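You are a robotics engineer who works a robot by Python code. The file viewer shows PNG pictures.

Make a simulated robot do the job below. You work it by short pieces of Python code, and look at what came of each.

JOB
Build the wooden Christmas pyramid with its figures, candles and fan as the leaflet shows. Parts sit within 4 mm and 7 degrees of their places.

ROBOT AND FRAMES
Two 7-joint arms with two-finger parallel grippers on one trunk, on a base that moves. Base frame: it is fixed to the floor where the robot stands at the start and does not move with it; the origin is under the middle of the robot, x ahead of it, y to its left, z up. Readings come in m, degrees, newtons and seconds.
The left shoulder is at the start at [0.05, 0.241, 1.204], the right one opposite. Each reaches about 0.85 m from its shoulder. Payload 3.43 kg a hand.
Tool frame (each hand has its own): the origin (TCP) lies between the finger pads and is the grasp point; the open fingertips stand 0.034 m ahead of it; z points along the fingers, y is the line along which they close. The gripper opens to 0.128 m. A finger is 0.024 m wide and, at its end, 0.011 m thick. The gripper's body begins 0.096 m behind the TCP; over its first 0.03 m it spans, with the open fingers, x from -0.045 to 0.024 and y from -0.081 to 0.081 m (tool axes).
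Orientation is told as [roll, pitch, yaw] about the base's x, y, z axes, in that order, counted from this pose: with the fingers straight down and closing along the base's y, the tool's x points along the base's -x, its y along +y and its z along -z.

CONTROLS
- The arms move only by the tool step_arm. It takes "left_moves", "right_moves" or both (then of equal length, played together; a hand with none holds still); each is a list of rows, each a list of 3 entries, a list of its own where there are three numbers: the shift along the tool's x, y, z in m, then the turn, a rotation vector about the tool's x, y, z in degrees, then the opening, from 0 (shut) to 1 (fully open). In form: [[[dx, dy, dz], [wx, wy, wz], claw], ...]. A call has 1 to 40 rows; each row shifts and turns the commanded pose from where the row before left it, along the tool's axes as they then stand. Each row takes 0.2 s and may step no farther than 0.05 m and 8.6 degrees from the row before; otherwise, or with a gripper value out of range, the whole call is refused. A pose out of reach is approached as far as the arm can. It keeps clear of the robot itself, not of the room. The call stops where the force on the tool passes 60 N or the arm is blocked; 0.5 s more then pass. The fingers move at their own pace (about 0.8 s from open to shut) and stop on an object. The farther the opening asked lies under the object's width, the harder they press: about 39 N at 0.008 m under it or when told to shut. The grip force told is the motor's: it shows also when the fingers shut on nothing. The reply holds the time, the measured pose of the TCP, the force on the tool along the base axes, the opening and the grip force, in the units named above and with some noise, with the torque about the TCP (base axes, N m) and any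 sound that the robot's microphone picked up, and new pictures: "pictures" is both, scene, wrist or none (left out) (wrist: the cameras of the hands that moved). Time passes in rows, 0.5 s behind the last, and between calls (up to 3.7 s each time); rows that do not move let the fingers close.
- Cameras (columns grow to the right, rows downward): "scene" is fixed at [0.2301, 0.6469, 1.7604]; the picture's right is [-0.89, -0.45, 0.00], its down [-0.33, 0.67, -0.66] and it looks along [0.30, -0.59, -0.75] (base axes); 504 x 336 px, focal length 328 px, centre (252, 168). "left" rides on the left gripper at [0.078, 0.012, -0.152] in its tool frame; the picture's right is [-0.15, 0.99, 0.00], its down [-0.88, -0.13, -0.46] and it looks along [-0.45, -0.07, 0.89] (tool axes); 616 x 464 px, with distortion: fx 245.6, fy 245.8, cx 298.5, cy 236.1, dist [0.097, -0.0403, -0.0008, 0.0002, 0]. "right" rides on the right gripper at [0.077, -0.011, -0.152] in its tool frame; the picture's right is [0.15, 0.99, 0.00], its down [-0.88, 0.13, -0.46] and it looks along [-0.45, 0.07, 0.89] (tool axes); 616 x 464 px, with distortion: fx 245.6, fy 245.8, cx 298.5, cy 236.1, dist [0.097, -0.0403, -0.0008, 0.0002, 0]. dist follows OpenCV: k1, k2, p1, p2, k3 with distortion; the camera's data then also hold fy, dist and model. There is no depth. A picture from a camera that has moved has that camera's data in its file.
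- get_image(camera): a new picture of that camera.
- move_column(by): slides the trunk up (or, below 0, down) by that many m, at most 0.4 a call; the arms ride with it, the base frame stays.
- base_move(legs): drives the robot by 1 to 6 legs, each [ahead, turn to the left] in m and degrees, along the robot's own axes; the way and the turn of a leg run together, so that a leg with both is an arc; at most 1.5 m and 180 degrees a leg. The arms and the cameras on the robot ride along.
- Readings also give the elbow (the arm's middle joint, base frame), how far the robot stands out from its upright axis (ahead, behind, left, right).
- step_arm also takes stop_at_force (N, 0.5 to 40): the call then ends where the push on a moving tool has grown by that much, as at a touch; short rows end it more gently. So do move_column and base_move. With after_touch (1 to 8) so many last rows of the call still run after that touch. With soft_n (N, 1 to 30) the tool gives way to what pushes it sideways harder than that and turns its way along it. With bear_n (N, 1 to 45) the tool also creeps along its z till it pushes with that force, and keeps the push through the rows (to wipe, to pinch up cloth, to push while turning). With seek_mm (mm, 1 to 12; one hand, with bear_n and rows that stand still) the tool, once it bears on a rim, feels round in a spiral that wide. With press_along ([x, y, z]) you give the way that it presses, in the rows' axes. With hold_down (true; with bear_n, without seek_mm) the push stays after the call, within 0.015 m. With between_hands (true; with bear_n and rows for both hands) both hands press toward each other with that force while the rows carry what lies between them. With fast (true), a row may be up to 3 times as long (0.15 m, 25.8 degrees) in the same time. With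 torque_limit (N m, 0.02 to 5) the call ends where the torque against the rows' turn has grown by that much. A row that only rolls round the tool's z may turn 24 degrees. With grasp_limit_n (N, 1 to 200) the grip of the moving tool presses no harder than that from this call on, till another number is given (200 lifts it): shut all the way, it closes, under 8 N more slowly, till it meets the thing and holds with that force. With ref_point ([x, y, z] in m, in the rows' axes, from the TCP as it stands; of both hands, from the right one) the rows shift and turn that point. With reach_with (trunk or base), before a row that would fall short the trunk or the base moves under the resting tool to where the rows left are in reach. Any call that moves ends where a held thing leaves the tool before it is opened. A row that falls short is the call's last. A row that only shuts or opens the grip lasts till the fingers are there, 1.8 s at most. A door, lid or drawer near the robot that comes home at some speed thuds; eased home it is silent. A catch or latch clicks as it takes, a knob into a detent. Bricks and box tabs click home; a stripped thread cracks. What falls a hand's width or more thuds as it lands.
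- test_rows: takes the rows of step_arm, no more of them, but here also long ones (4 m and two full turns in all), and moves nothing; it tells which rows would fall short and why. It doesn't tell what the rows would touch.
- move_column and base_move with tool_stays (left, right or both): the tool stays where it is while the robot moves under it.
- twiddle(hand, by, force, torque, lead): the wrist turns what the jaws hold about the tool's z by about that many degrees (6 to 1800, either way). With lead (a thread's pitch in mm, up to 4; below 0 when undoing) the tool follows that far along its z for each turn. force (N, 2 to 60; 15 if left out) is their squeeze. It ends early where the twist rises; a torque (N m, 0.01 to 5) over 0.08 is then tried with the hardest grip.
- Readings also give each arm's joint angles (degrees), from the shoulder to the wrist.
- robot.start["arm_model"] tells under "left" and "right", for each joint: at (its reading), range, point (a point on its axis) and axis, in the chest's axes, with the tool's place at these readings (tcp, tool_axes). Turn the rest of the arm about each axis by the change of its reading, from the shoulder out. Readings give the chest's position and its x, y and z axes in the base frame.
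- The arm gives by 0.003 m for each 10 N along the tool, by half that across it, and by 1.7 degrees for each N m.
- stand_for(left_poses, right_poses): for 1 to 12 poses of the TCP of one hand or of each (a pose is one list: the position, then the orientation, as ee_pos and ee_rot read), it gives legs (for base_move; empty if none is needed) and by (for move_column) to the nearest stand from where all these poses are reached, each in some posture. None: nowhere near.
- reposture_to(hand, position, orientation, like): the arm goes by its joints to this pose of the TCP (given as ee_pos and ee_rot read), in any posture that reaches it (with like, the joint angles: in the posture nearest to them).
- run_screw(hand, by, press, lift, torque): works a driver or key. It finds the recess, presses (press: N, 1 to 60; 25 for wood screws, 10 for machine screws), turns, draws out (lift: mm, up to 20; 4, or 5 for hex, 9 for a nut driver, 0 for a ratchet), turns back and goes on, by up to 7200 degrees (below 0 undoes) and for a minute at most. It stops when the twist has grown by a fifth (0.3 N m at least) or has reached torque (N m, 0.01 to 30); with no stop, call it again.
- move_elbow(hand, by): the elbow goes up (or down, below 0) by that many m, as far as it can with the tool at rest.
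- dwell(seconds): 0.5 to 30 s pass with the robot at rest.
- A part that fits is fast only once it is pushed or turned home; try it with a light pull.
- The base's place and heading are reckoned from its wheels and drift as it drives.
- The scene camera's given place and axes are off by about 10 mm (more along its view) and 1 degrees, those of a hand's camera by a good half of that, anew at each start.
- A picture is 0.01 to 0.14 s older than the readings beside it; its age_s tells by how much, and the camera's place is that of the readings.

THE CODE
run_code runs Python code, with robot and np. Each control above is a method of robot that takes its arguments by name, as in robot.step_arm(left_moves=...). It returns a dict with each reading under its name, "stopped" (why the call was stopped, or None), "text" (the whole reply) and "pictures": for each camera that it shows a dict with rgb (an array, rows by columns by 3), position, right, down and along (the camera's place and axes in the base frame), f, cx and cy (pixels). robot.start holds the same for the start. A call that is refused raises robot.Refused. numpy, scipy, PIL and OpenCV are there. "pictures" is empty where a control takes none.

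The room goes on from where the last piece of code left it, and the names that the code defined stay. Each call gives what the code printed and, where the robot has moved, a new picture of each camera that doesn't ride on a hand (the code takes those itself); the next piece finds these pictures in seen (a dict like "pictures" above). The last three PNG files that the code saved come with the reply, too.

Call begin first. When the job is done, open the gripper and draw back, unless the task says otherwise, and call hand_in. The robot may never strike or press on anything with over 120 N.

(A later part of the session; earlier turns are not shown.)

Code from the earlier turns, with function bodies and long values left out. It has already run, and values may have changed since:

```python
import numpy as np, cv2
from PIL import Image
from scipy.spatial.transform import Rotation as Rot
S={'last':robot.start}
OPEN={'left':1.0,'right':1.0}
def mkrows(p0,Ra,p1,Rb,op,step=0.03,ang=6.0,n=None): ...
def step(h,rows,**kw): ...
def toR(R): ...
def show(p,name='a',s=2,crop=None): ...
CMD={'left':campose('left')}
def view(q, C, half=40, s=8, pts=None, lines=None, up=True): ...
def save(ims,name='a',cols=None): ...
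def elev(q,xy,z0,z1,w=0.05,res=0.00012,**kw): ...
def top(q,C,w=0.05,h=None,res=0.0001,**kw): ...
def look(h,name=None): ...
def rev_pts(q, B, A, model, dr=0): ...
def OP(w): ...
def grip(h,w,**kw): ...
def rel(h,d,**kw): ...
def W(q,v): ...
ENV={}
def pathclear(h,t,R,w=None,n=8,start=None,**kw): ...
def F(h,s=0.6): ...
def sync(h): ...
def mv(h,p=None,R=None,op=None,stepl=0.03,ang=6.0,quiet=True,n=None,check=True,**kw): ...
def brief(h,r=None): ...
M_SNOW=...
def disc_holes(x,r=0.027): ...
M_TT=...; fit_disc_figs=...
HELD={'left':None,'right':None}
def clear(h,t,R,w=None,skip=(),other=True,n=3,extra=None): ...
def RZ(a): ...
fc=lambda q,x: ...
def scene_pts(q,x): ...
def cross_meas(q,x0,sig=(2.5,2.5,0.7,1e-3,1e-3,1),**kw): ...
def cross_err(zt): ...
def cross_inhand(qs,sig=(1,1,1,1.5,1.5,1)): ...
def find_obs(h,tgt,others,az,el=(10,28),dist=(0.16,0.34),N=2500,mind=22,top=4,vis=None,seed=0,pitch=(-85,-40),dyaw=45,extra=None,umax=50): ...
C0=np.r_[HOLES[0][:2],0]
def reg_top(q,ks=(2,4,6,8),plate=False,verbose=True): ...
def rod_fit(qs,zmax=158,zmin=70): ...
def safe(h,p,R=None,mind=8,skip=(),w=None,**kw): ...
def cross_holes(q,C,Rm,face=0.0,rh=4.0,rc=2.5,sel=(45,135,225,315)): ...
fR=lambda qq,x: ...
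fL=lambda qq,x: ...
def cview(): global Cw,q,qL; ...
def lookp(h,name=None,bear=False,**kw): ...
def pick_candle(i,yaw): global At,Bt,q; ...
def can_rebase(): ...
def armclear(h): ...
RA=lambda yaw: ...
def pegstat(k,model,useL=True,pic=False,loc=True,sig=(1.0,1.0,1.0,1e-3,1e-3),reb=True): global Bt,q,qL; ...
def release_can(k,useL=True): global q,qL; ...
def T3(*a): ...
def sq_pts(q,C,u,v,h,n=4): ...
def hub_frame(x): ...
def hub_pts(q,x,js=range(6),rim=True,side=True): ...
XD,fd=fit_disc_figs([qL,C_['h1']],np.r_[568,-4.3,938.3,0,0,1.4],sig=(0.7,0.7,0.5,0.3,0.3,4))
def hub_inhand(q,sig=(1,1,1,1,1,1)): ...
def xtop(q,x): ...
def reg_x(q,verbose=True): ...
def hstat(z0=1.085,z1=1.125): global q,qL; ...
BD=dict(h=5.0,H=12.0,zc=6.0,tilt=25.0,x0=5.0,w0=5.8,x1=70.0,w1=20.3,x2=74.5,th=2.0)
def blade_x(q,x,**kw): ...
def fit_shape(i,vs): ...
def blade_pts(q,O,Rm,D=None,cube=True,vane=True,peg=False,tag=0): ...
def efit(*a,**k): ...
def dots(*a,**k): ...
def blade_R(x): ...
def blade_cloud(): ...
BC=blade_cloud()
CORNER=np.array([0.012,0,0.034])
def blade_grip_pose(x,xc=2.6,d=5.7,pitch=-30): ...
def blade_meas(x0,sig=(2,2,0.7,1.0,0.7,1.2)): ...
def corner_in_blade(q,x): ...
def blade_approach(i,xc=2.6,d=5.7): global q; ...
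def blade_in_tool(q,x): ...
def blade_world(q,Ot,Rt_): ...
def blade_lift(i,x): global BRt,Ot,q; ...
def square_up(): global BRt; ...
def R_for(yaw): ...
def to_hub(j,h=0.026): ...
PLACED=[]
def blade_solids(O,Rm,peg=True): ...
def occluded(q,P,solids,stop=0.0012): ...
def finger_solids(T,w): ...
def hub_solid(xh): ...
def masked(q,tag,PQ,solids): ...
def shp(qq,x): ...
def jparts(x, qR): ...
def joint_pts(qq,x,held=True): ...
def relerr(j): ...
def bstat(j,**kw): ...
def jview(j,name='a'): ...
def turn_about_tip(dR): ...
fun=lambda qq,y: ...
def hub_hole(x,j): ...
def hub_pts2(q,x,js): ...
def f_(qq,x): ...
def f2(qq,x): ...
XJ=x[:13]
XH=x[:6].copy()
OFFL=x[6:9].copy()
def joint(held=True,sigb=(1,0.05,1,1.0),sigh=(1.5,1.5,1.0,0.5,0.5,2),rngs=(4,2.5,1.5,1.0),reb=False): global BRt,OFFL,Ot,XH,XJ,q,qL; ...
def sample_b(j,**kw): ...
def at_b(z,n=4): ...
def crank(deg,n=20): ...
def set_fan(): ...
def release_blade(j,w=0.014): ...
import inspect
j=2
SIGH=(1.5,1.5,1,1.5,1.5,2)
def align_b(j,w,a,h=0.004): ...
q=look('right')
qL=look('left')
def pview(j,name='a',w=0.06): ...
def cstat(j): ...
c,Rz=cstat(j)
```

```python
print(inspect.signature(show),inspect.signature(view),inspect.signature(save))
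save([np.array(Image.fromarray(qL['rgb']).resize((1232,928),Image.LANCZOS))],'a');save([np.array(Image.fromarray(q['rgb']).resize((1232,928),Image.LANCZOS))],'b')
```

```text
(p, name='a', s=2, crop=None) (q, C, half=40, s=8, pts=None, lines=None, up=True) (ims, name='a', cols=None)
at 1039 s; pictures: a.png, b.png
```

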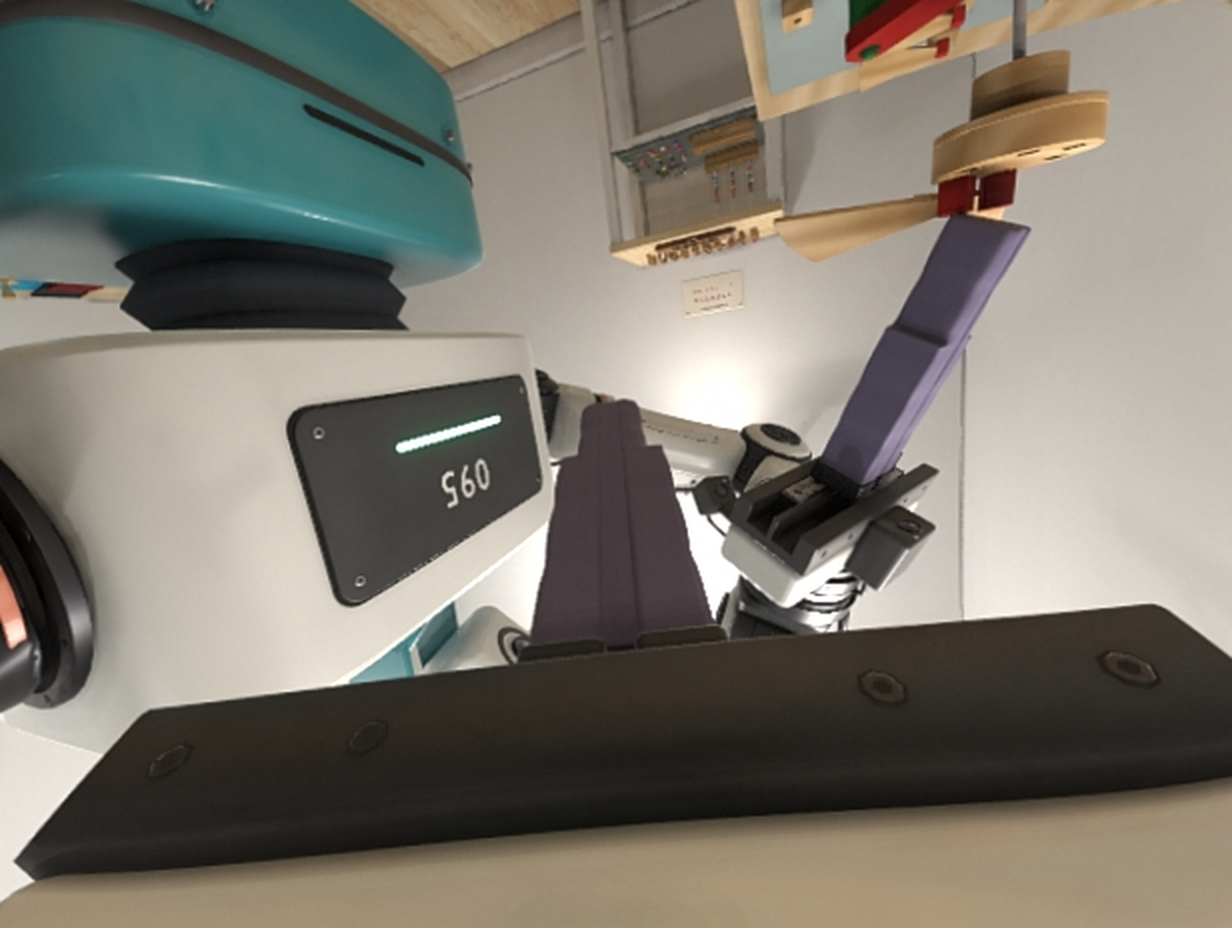

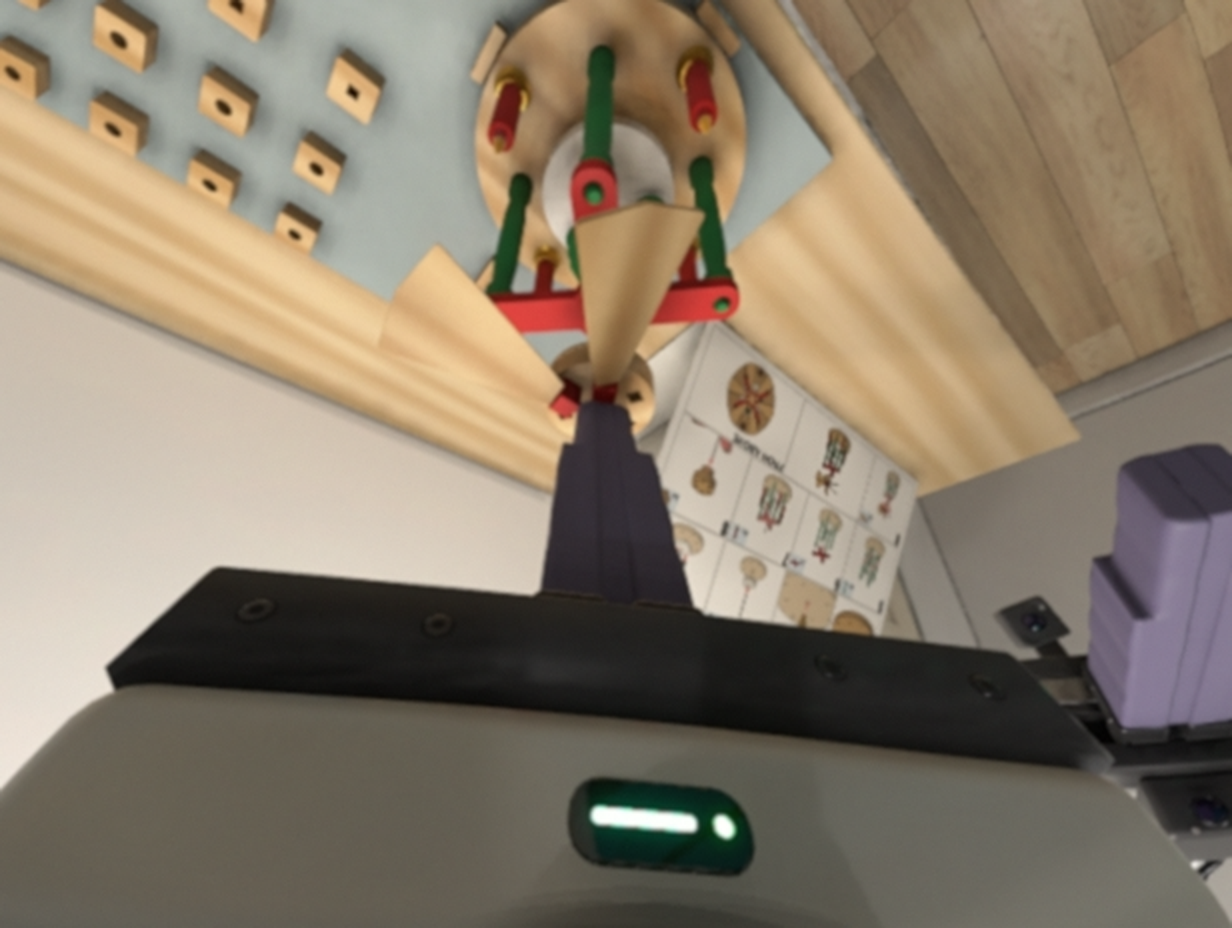

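```python
Cd=np.r_[C0[:2],0.94]
def disc_fun(q,x):
    Hs,A=disc_holes(x)
    L=[rev_pts(q,Hs[k],A,Mo) for k,Mo in ((0,M_TT),(1,M_TT),(2,M_SNOW))]
    return np.vstack([l[0] for l in L]),np.vstack([l[1] for l in L])
save([dots(q,disc_fun,np.r_[XD[:5],yy],Cd+[0,0,0.02],(50,50),6) for yy in (1.6,61.6)]+[view(q,Cd+[0,0,0.02],50,6)],'a')
```

```text
at 1039 s; pictures: a.png
```

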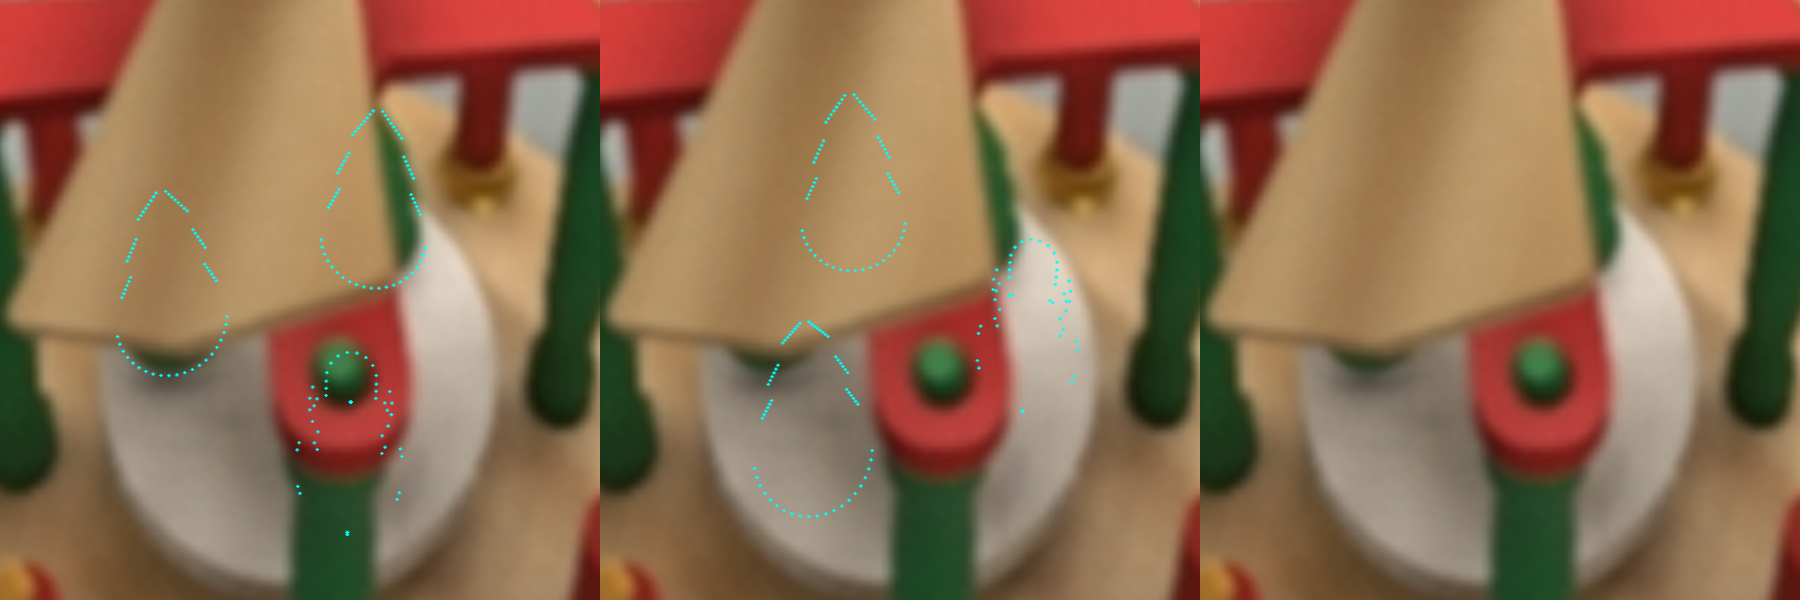

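```python
def straddle(j,c,Rz,rad=6.0,up=9.6):
    p=CMD['right'][0].copy()
    mv('right',p+Rz@(np.array([rad,0,16.5])-c)*[0,0,1]/1000,stepl=0.002)
    mv('right',p+Rz@(np.array([rad,0,16.5])-c)/1000,op=OP(0.0135),stepl=0.002);grip('right',0.0135)
    c,Rz=cstat(j)
    r=mv('right',CMD['right'][0]+Rz@(np.array([rad,0,up])-c)/1000,stepl=0.001,stop_at_force=1.8)
    return cstat(j)
c,Rz=straddle(j,c,Rz);pview(j)
```

```text
R pos [0.5464, -0.0209, 1.1629] rot [2.4, -28.2, 31.4] F [0.4, 0.4, 0.7] T [-0.03, -0.02, 0.0] open 0.0142 grip 0.1 
corner rad/tan/up [ 4.88  0.75 16.38] hub [   1.8   -0.5 1112.9   -1.9   -3.2   91.7] F [ 0.2 -0.5 -0.3]
corner rad/tan/up [ 7.26 -0.63 10.61] hub [   1.2   -1.1 1111.8   -1.8   -3.6   92.1] F [ 0.   0.4 -0.1]
at 1046 s; pictures: scene, a.png
```

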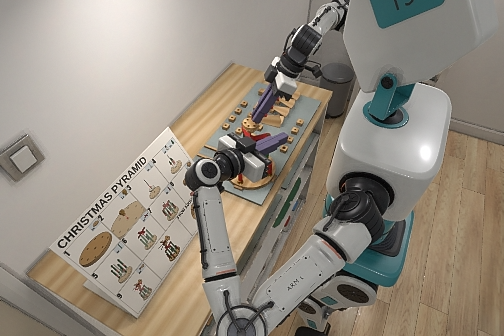

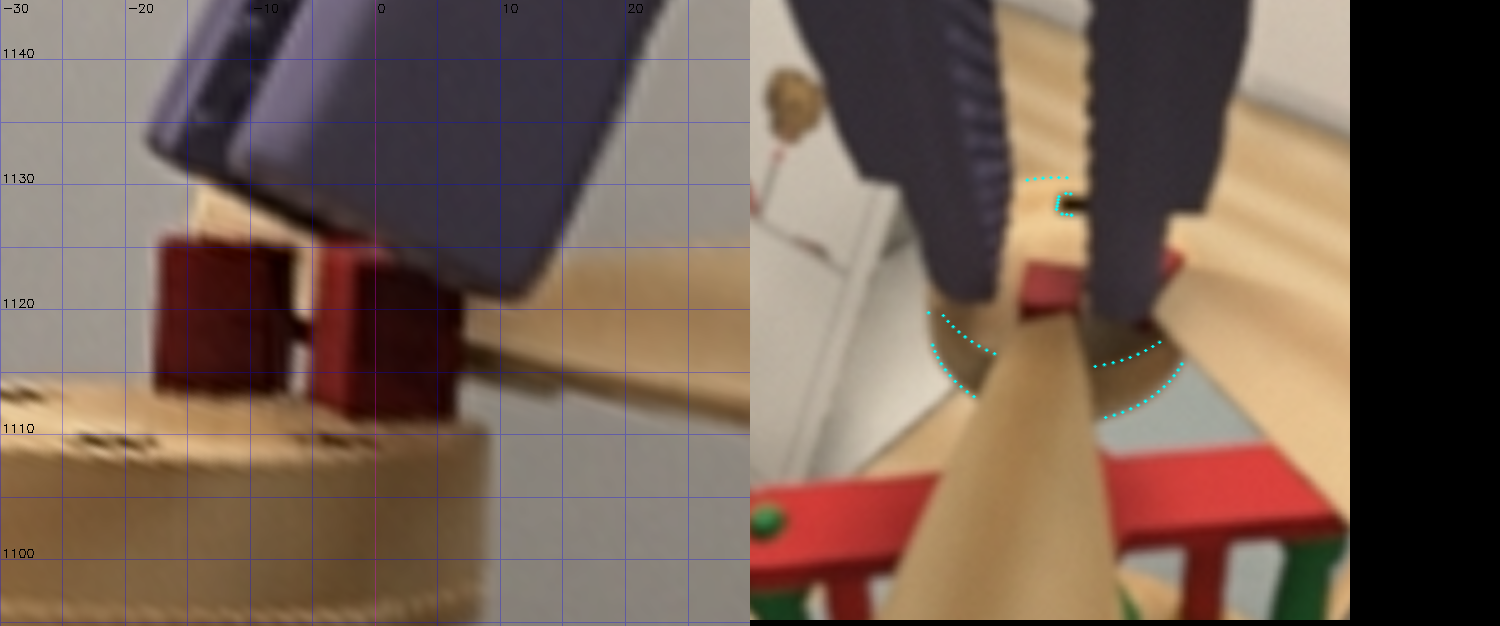

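```python
def crank2(deg,n=24,**kw):
    p,R=CMD['right'];ax=XH[:3]/1000+(p-q['T'][0]);rows=[];pp,RR=p,R
    for s in np.arange(1,n+1)/n:
        s=s if n<6 else (3*s*s-2*s**3)*0.5+0.5*s
        D=RZ(deg*s);p1,R1=ax+D@(p-ax),D@R;rows+=mkrows(pp,RR,p1,R1,OPEN['right'],n=1);pp,RR=p1,R1
    t=robot.test_rows(right_moves=rows)['text']
    if 'every row is in reach' not in t: raise RuntimeError(t)
    r=step('right',rows,stop_at_force=3);brief('right');CMD['right']=(pp,RR)
    if r['stopped']: sync('right');raise RuntimeError('force in crank')
    XH[5]+=deg
rel('right',[0,0,-1.2],stepl=0.001,stop_at_force=2);grip('right',0.0103)
c,Rz=cstat(j)
crank2(60);c,Rz=cstat(j);pview(j)
```

```text
R pos [0.5448, -0.0222, 1.1575] rot [2.4, -28.2, 31.3] F [-0.5, 0.1, 1.2] T [-0.02, -0.03, 0.0] open 0.0142 grip 0.2 STOP stopped in row 2 (right hand): the force on the tool changed by as much as was asked; the 
R pos [0.5443, -0.0218, 1.1574] rot [2.4, -28.2, 31.5] F [0.1, -0.1, 1.5] T [0.02, -0.01, -0.04] open 0.0112 grip 0.1 
corner rad/tan/up [ 7.26  1.21 10.73] hub [  -0.     0.5 1111.7   -1.5   -3.7   91.6] F [ 0.  -0.5  1.8]
R pos [0.5453, -0.0242, 1.1562] rot [2.5, -28.6, 36.0] F [0.0, -0.3, 1.1] T [-0.03, -0.04, 0.0] open 0.0112 grip 0.1 STOP stopped in row 5 (right hand): the force on the tool changed by as much as was asked; the 
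Traceback (most recent call last):
  File "code149", line 13, in <module>
    crank2(60);c,Rz=cstat(j);pview(j)
    ~~~~~~^^^^
  File "code149", line 9, in crank2
    if r['stopped']: sync('right');raise RuntimeError('force in crank')
                                   ^^^^^^^^^^^^^^^^^^^^^^^^^^^^^^^^^^^^
RuntimeError: force in crank
at 1052 s; pictures: scene
```

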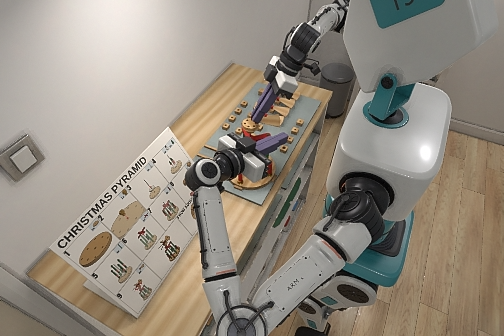

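```python
XH[5]+=4;c,Rz=cstat(j);pview(j);print(S['last']['text'][:400])
```

```text
corner rad/tan/up [7.41 1.13 9.91] hub [   1.3    0.4 1111.7   -1.    -3.7   94.4] F [ 0.4 -1.3  0.5]
t: 1053.7
left_ee_pos: [0.4371, 0.1062, 1.1942]
left_ee_rot: [0.3, -75.7, -108.7]
left_wrist_force: [-0.7, -0.6, 0.8]
left_mean force: [-0.2, -0.2, -0.18]
left_wrist_torque: [0.01, 0.01, 0.02]
left_opening: 0.0
left_finger_force: 30.3
left_joint angles: [54.6, 66.5, -38.9, 123.0, 151.3, -68.1, -58.5]
left_elbow: [0.3135, 0.521, 1.1395]
right_ee_pos: [0.5453, -0.024, 1.1563]
right_ee_rot: [2.5, -28
at 1054 s; pictures: scene, a.png
```

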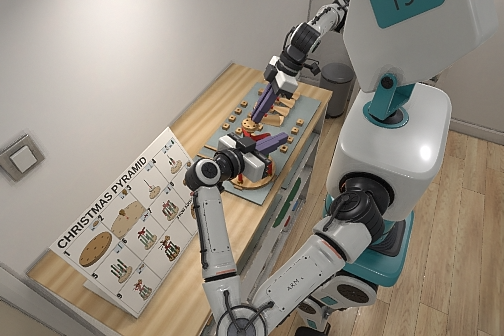

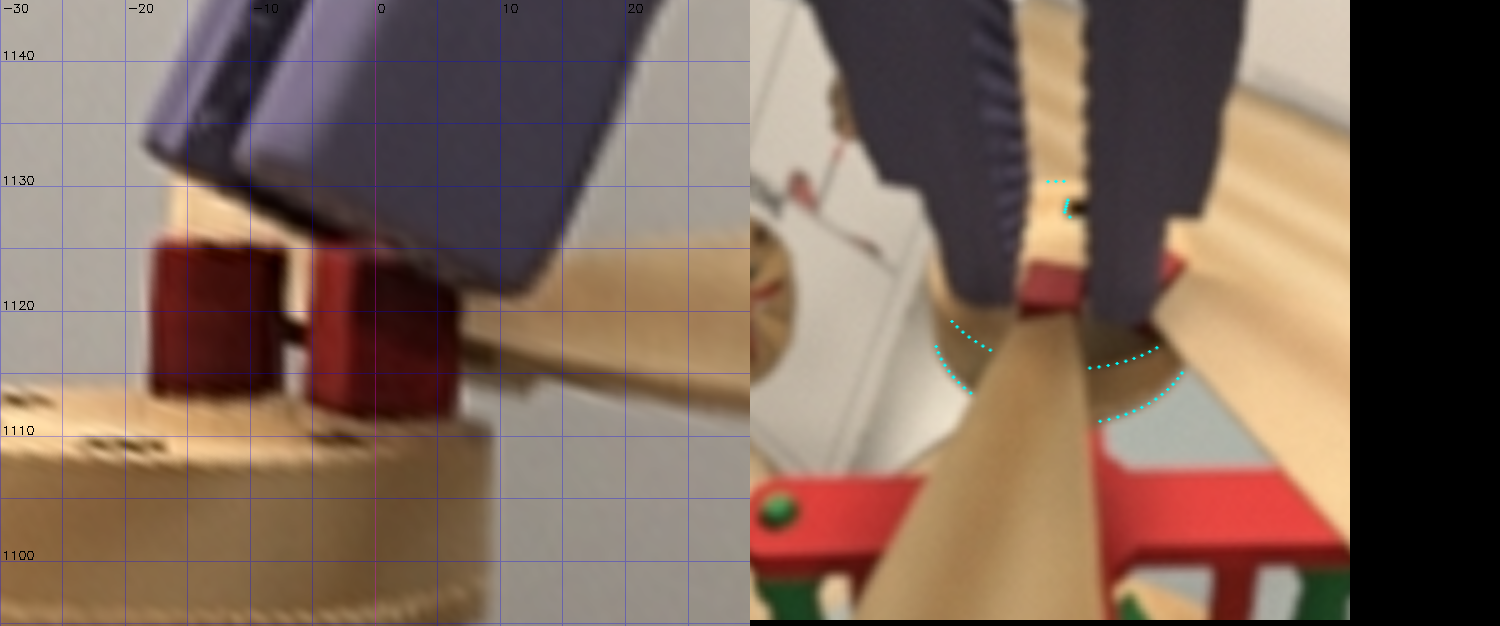

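```python
grip('right',0.0135);rel('right',[0,0,8],stepl=0.002,stop_at_force=3)
def about_corner(Rn):
    p,R=CMD['right'];cw=p+R@CORNER;Rn=toR(Rn);return cw-Rn@CORNER,Rn
p,R=about_corner([0,-45,XH[5]+60*j-180])
print(p,XH[5]+60*j-180)
# test the crank at this lean
ax=XH[:3]/1000;rows=mkrows(*CMD['right'],p,R,OPEN['right'],n=4);pp,RR=p,R
for s in np.arange(1,13)/12:
    D=RZ(58*s);p1,R1=ax+D@(p-ax),D@R;rows+=mkrows(pp,RR,p1,R1,OPEN['right'],n=1);pp,RR=p1,R1
print(robot.test_rows(right_moves=rows)['text'])
print(clear('right',p,R,0.014) if False else pathclear('right',p,R,0.014,n=6))
```

```text
R pos [0.5452, -0.0241, 1.1564] rot [2.5, -28.6, 36.0] F [-0.2, 0.0, 1.0] T [0.01, -0.01, -0.02] open 0.0161 grip 0.0 
[ 0.5362 -0.0282  1.1613] 34.437829659740316
every row is in reach
[(7.7, 'fan3'), (15.7, 'hub'), (38.7, 'shaft')]
at 1057 s; pictures: scene
```

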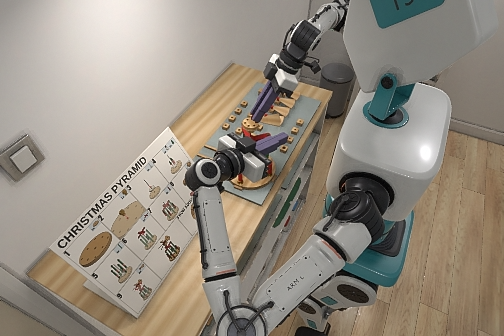

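```python
set_fan()
mv('right',p+[0,0,0.002],R,stepl=0.003,ang=4,stop_at_force=2.5)
c,Rz=cstat(j)
r=mv('right',CMD['right'][0]+Rz@(np.array([6.0,0,16.0])-c)/1000,stepl=0.002,stop_at_force=1.8);c,Rz=cstat(j)
r=mv('right',CMD['right'][0]+Rz@(np.array([6.0,0,8.3])-c)/1000,stepl=0.001,stop_at_force=1.8);c,Rz=cstat(j);pview(j)
```

```text
corner rad/tan/up [ 8.94 -0.38 20.3 ] hub [   2.9   -0.  1111.9   -0.6   -5.    94.7] F [0.4 0.6 0.8]
corner rad/tan/up [ 3.85 -1.16 15.52] hub [   3.1   -0.3 1111.1   -1.1   -3.9   94.9] F [-1.2  0.2  0. ]
corner rad/tan/up [7.2  0.03 9.93] hub [   3.2   -0.5 1111.5   -1.    -3.6   94.7] F [-0.1 -0.3  0.1]
at 1067 s; pictures: scene, a.png
```

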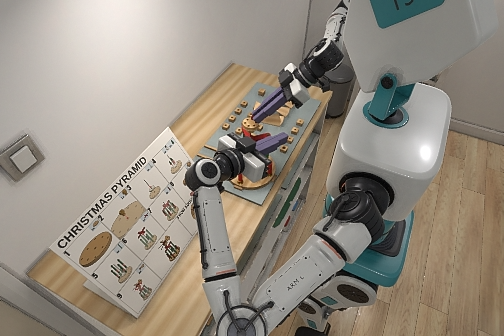

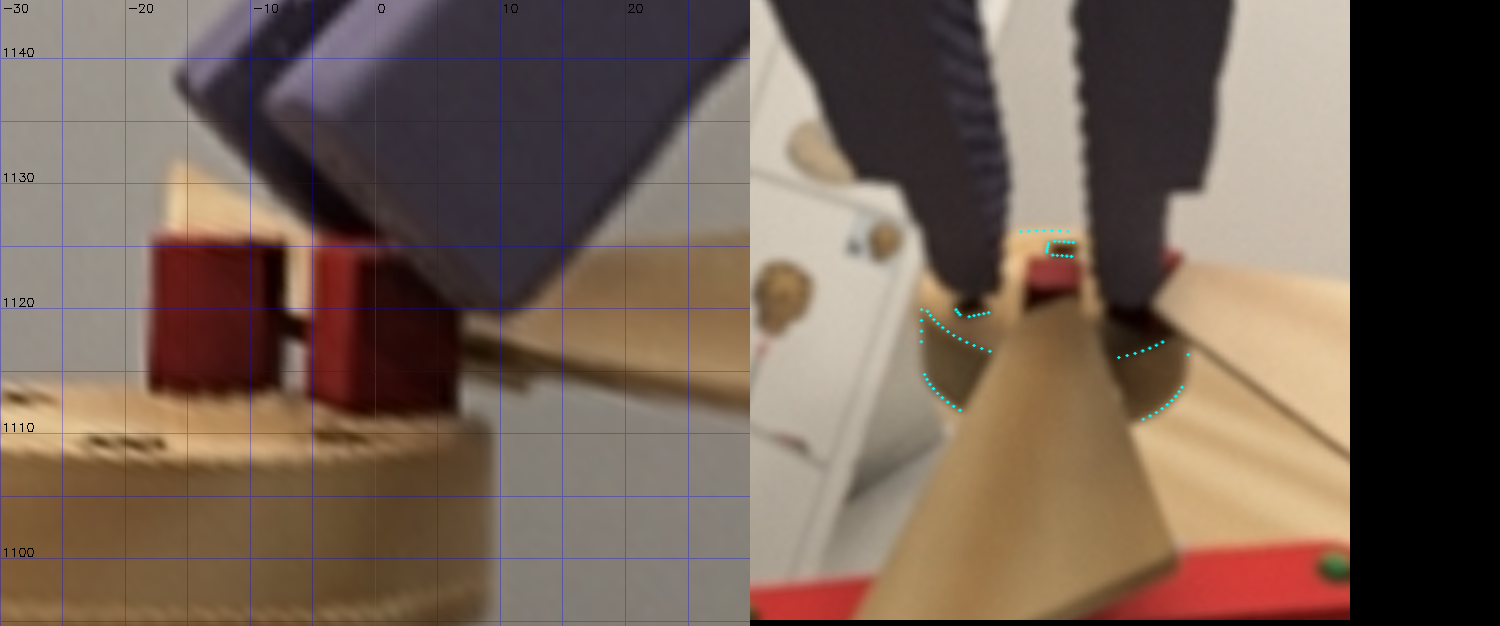

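```python
grip('right',0.0105);c,Rz=cstat(j)
XH[:2]=[569.3,-4.2]
crank2(151+2-XH[5]);XH[5]-=2;c,Rz=cstat(j);pview(j)
```

```text
R pos [0.5394, -0.0284, 1.1531] rot [0.2, -44.9, 34.1] F [0.5, -0.1, -0.2] T [0.0, 0.06, -0.02] open 0.011 grip 0.0 
corner rad/tan/up [6.9  0.97 9.87] hub [   2.6   -0.2 1111.5   -1.2   -3.3   94. ] F [ 0.2 -0.1  0.1]
R pos [0.5736, -0.0419, 1.1532] rot [0.4, -45.3, 93.1] F [-0.3, -1.4, 1.1] T [0.03, -0.06, -0.03] open 0.011 grip 0.4 
corner rad/tan/up [ 6.13 -1.13  9.73] hub [   2.1    0.9 1111.8    2.3   -4.6  158.6] F [-0.6 -0.7  1.5]
at 1076 s; pictures: scene, a.png
```

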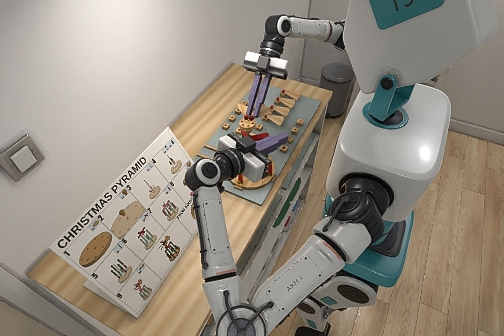

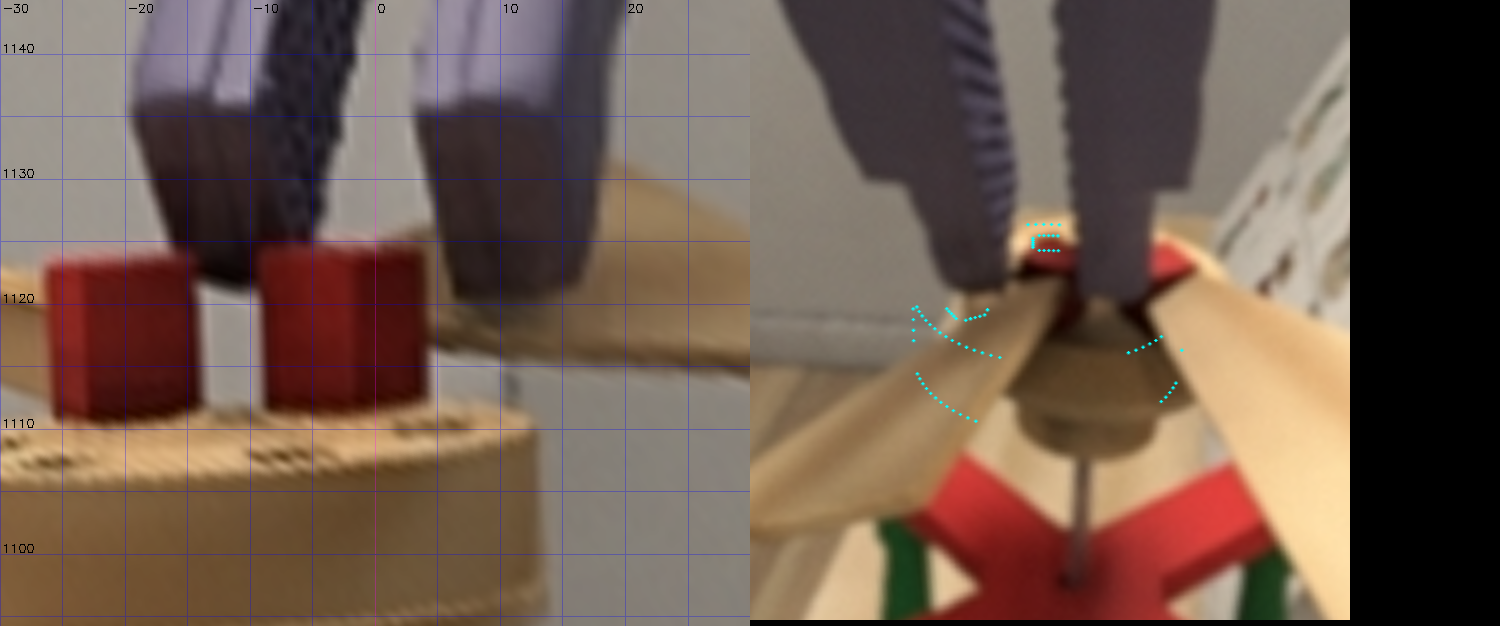

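```python
qa,qLa=q,qL
grip('right',0.016);r=rel('right',[0,0,25],stepl=0.003,stop_at_force=3)
q=look('right');qL=look('left')
Ch=np.r_[C0[:2],1.113]
save([top(qa,Ch[:2],1.119,0.2,0.0003) if False else view(qa,Ch,110,3),view(q,Ch,110,3),view(qL,Ch,110,3)],'a');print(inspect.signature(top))
```

```text
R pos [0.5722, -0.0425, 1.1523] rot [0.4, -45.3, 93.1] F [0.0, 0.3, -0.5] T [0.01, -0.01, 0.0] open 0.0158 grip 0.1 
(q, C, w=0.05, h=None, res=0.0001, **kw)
at 1080 s; pictures: scene, a.png
```

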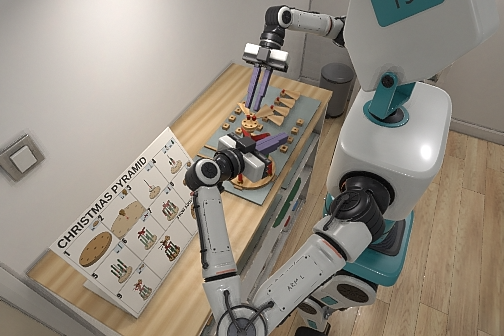

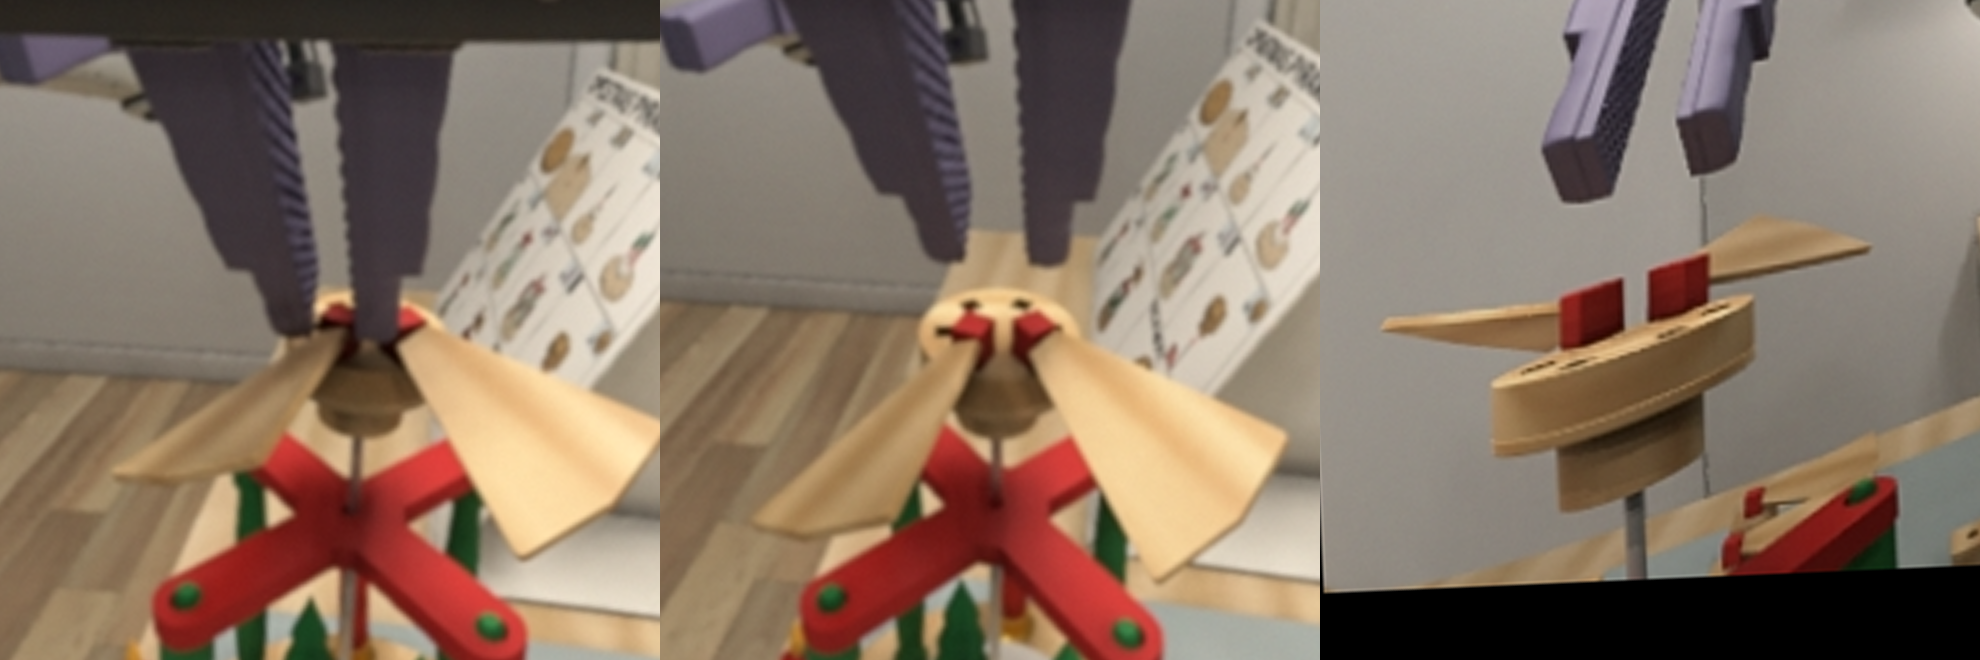

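```python
XH=np.r_[569,-5.5,1112.5,0,0,123.]
joint(held=False,sigh=(1.5,1.5,1,2,2,4));print(np.round(XH-np.r_[C0*1000,0,0,0],1),OFFL)
fj=lambda qq,x:joint_pts(qq,x,False)
save([dots(qL,fj,XJ,Ch+OFFL/1000,(70,55),6),dots(q,fj,XJ,Ch,(60,55),6)],'a')
```

```text
[  -0.5   10.9 1104.3    4.2    1.1  114.3] [ -0.1963 -15.4057   9.0082]
at 1081 s; pictures: scene, a.png
```

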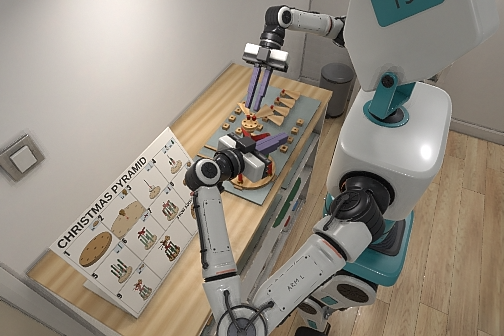

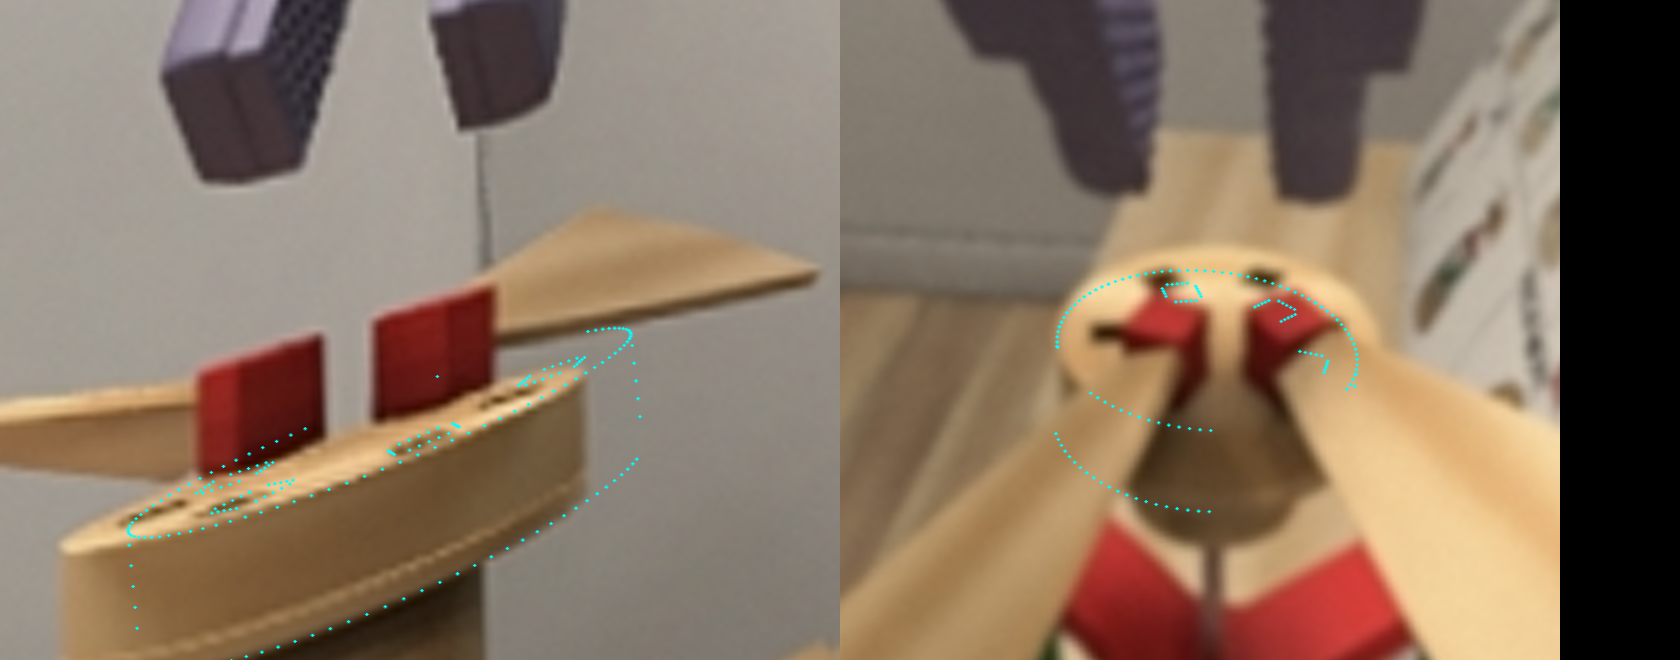

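```python
OFFL=np.array([1.1,-2.1,-0.8]);XH=np.r_[573.5,-5.5,1112.5,0,0,123.]
joint(held=False,sigh=(1.5,1.0,0.5,2,2,4),rngs=(3,2,1.5,1));print(np.round(XH-np.r_[C0*1000,0,0,0],1),OFFL)
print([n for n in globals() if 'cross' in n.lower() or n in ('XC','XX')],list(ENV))
save([dots(qL,fj,XJ,Ch+OFFL/1000,(70,55),6),dots(q,fj,XJ,Ch,(60,55),6)],'a')
save([view(q,np.r_[C0[:2],1.02],130,4)],'b')
```

```text
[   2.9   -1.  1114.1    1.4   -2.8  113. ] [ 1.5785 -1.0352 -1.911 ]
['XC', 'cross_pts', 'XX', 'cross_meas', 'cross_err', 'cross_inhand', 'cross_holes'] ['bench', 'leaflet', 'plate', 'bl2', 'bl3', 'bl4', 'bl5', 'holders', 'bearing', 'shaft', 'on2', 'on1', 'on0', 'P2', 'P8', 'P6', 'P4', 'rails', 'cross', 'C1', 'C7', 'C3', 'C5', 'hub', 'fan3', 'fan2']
at 1082 s; pictures: scene, a.png, b.png
```

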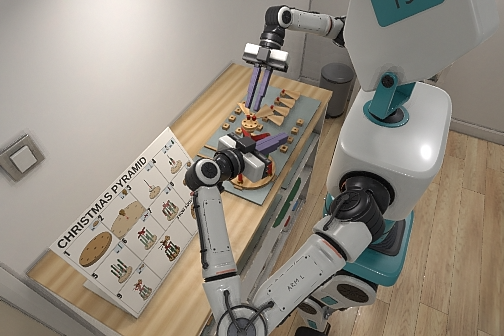

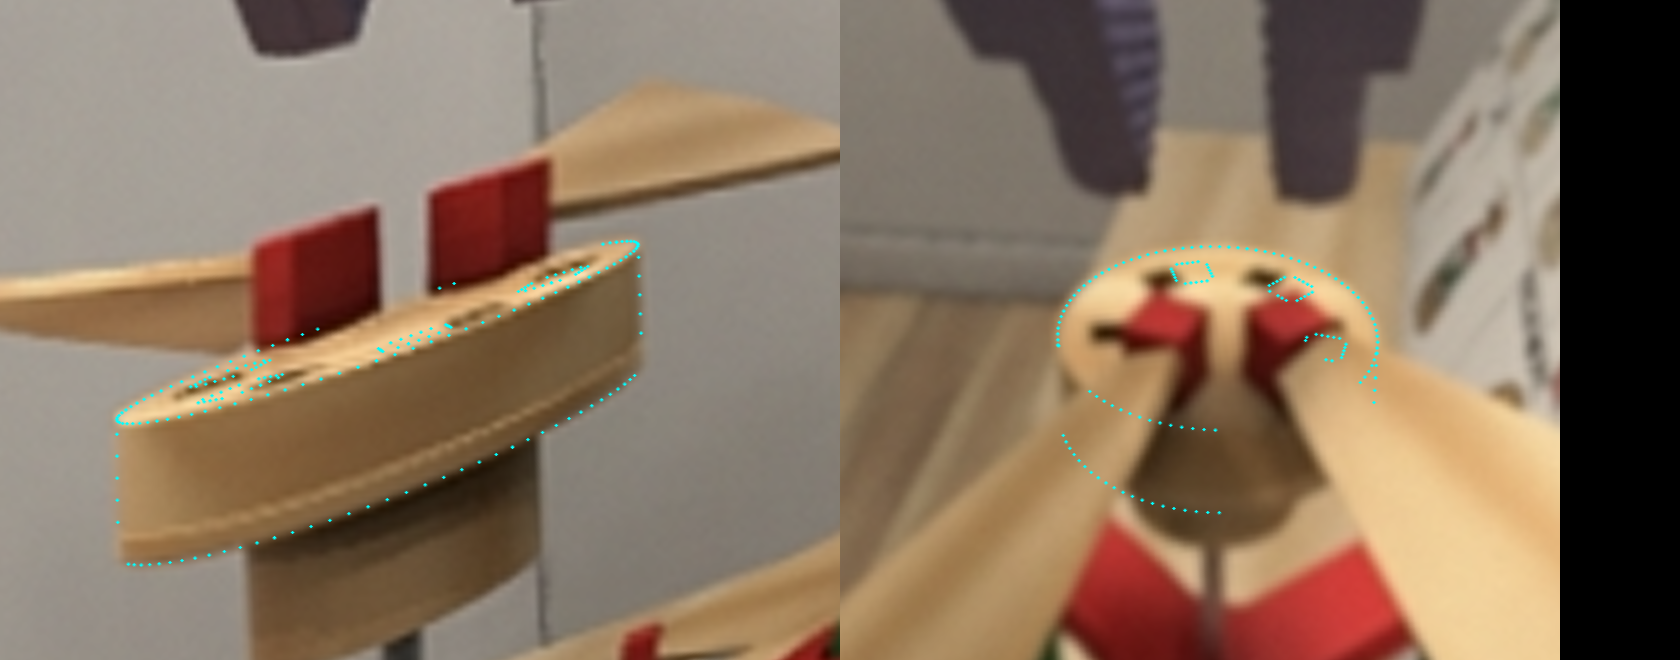

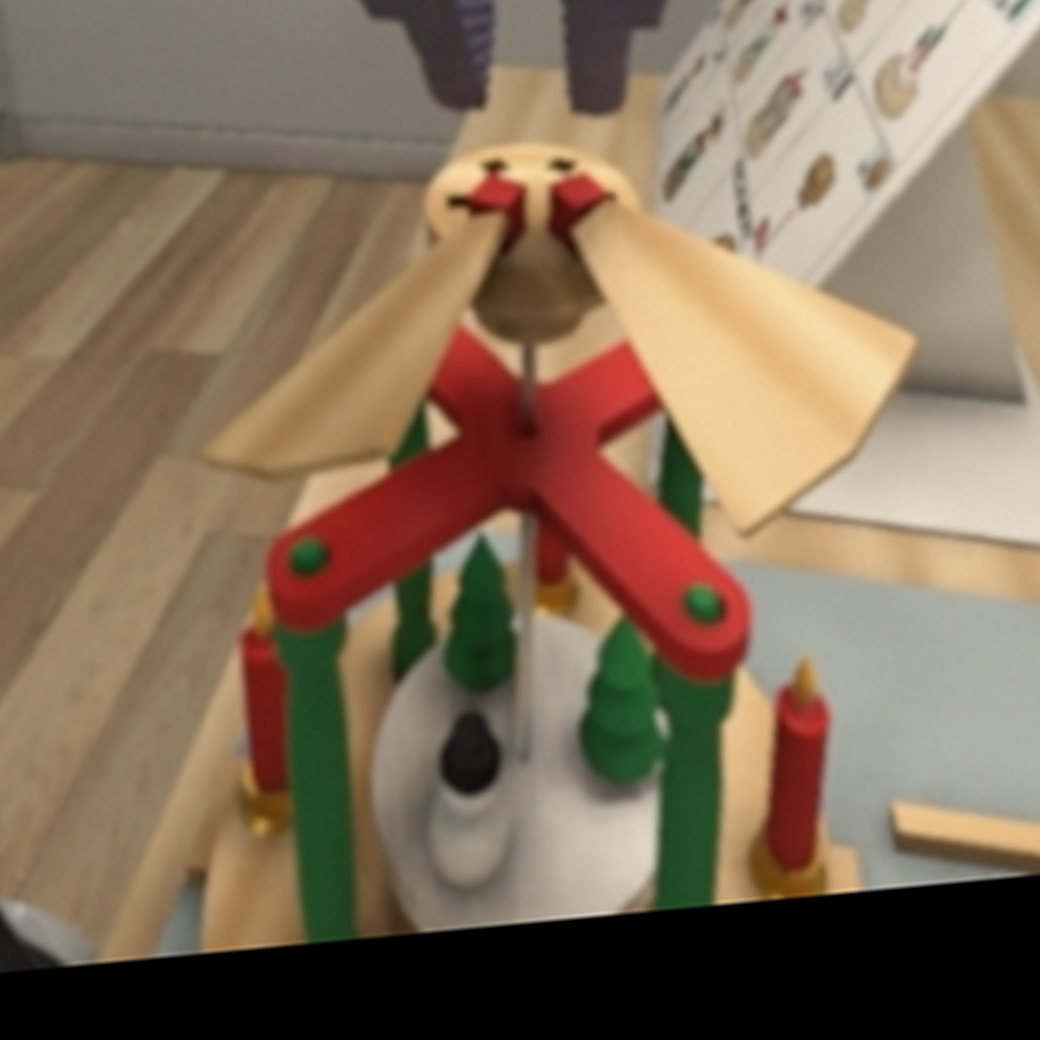

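```python
XH[5]=129
joint(held=False,sigh=(1.5,1.0,0.5,2,2,4),rngs=(2.5,2,1.5,1));print(np.round(XH-np.r_[C0*1000,0,0,0],1),OFFL)
xd,fun=fit_disc_figs([q],np.r_[XD[:5],12],sig=(2,2,1.5,1,1,8));print(xd)
save([dots(q,fj,XJ,Ch,(60,55),6),dots(q,fun,xd,Cd+[0,0,0.02],(60,55),6)],'a')
```

```text
[   2.9   -1.  1114.2    1.3   -2.6  132.2] [ 1.4604 -0.8609 -1.8568]
   fit n=266/345 med=0.32px
[568.2701  -1.6484 936.178    0.9955   0.0449   7.5973]
at 1083 s; pictures: scene, a.png
```

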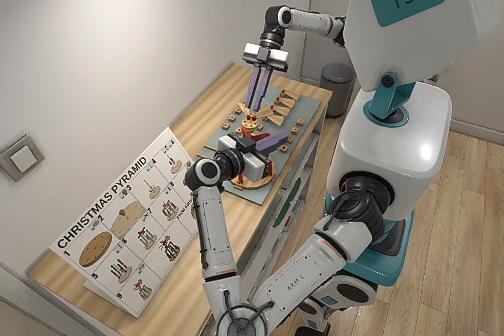

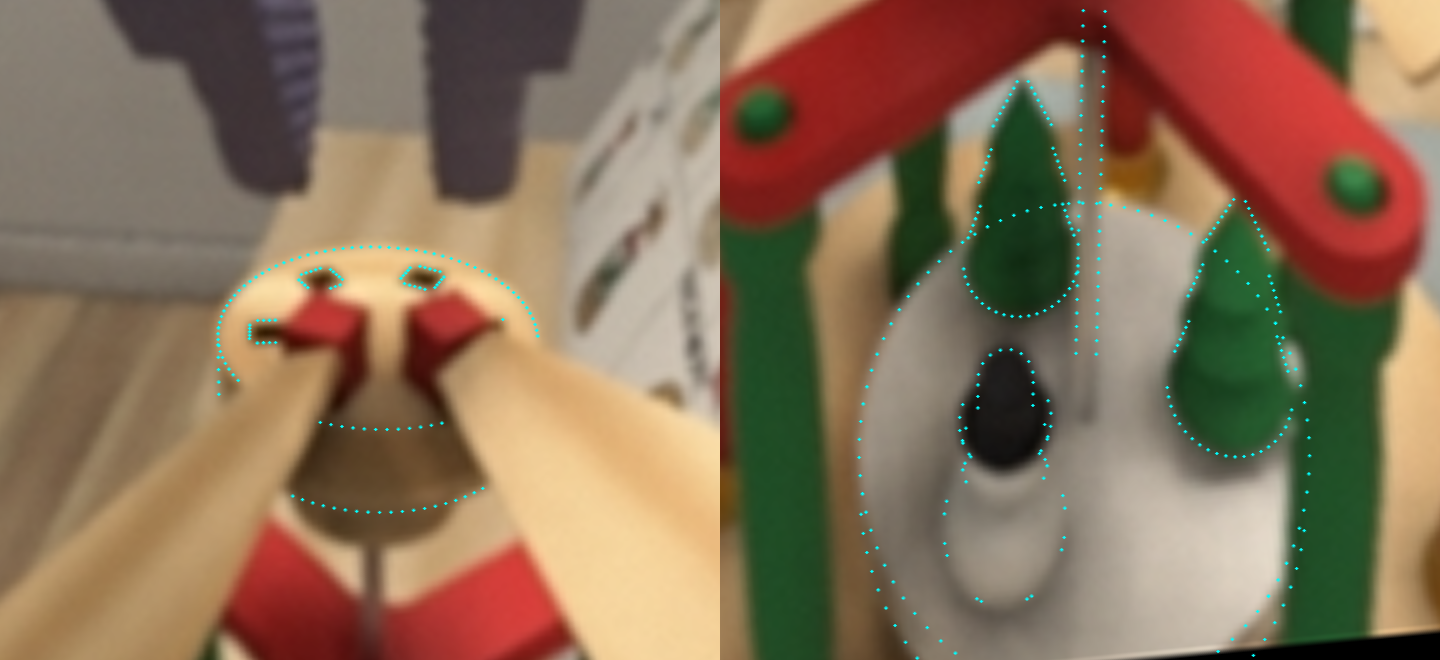

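```python
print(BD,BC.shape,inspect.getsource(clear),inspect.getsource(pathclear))
AX=np.array([0.5690,-0.0045])
def pusher_pose(phi,r=0.095,z=1.090,pitch=-30):
    R=toR([0,pitch,phi-180]);cw=np.r_[AX+r*np.array([np.cos(np.radians(phi)),np.sin(np.radians(phi))]),z];return cw-R@CORNER,R
def contact_angle(sg=1,r=0.095,z=1.090,droop=5.0,th=0.011):
    # blade azimuth minus finger azimuth at first touch
    p,R=pusher_pose(0,r,z);t=np.radians(BD['tilt'])
    xs=np.linspace(BD['x0'],BD['x1'],200);ws=np.interp(xs,[BD['x0'],BD['x1']],[BD['w0'],BD['w1']])
    E=np.c_[xs,-sg*ws*np.cos(t),BD['zc']-sg*ws*np.sin(t)]/1000
    E=E@Rot.from_euler('y',droop,degrees=True).as_matrix().T+[0.017,0,1.112]
    for d in np.arange(45,0,-0.1):
        Pw=E@RZ(sg*d).T+np.r_[AX,0];L=(Pw-p)@R
        thk=np.where(L[:,2]>0.008,th,0.019)
        ins=(abs(L[:,0])<0.012)&(abs(L[:,1])<thk)&(L[:,2]<0.034)
        if ins.any(): return sg*d,np.round(L[ins][0]*1000,1)
print(contact_angle(1),contact_angle(1,droop=2),contact_angle(1,droop=8))
set_fan()
```

```text
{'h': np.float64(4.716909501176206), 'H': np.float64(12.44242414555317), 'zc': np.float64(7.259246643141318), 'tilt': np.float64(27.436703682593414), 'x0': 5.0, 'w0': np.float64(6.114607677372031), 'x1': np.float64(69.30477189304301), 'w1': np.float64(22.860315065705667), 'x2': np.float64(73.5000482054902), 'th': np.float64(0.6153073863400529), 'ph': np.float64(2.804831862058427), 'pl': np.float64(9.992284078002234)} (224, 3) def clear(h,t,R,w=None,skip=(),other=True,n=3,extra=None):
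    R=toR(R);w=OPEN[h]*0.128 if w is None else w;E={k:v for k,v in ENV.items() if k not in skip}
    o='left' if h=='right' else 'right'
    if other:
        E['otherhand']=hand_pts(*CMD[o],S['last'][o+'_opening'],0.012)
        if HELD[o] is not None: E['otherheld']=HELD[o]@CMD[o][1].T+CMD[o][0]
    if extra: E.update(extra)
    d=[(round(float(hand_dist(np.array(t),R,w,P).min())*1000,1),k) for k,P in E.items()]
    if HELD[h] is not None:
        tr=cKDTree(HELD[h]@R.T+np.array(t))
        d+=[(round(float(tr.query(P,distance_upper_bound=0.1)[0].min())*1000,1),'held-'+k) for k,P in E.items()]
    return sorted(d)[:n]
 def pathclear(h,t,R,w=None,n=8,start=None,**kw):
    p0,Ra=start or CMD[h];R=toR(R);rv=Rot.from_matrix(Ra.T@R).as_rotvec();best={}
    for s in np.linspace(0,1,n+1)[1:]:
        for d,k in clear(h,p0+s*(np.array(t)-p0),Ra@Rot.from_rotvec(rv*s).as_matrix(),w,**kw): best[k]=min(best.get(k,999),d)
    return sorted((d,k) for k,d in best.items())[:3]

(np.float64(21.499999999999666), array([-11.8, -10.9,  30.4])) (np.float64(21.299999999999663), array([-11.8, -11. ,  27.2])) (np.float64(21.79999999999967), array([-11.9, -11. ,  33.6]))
at 1083 s; pictures: none, as the robot has not moved
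```

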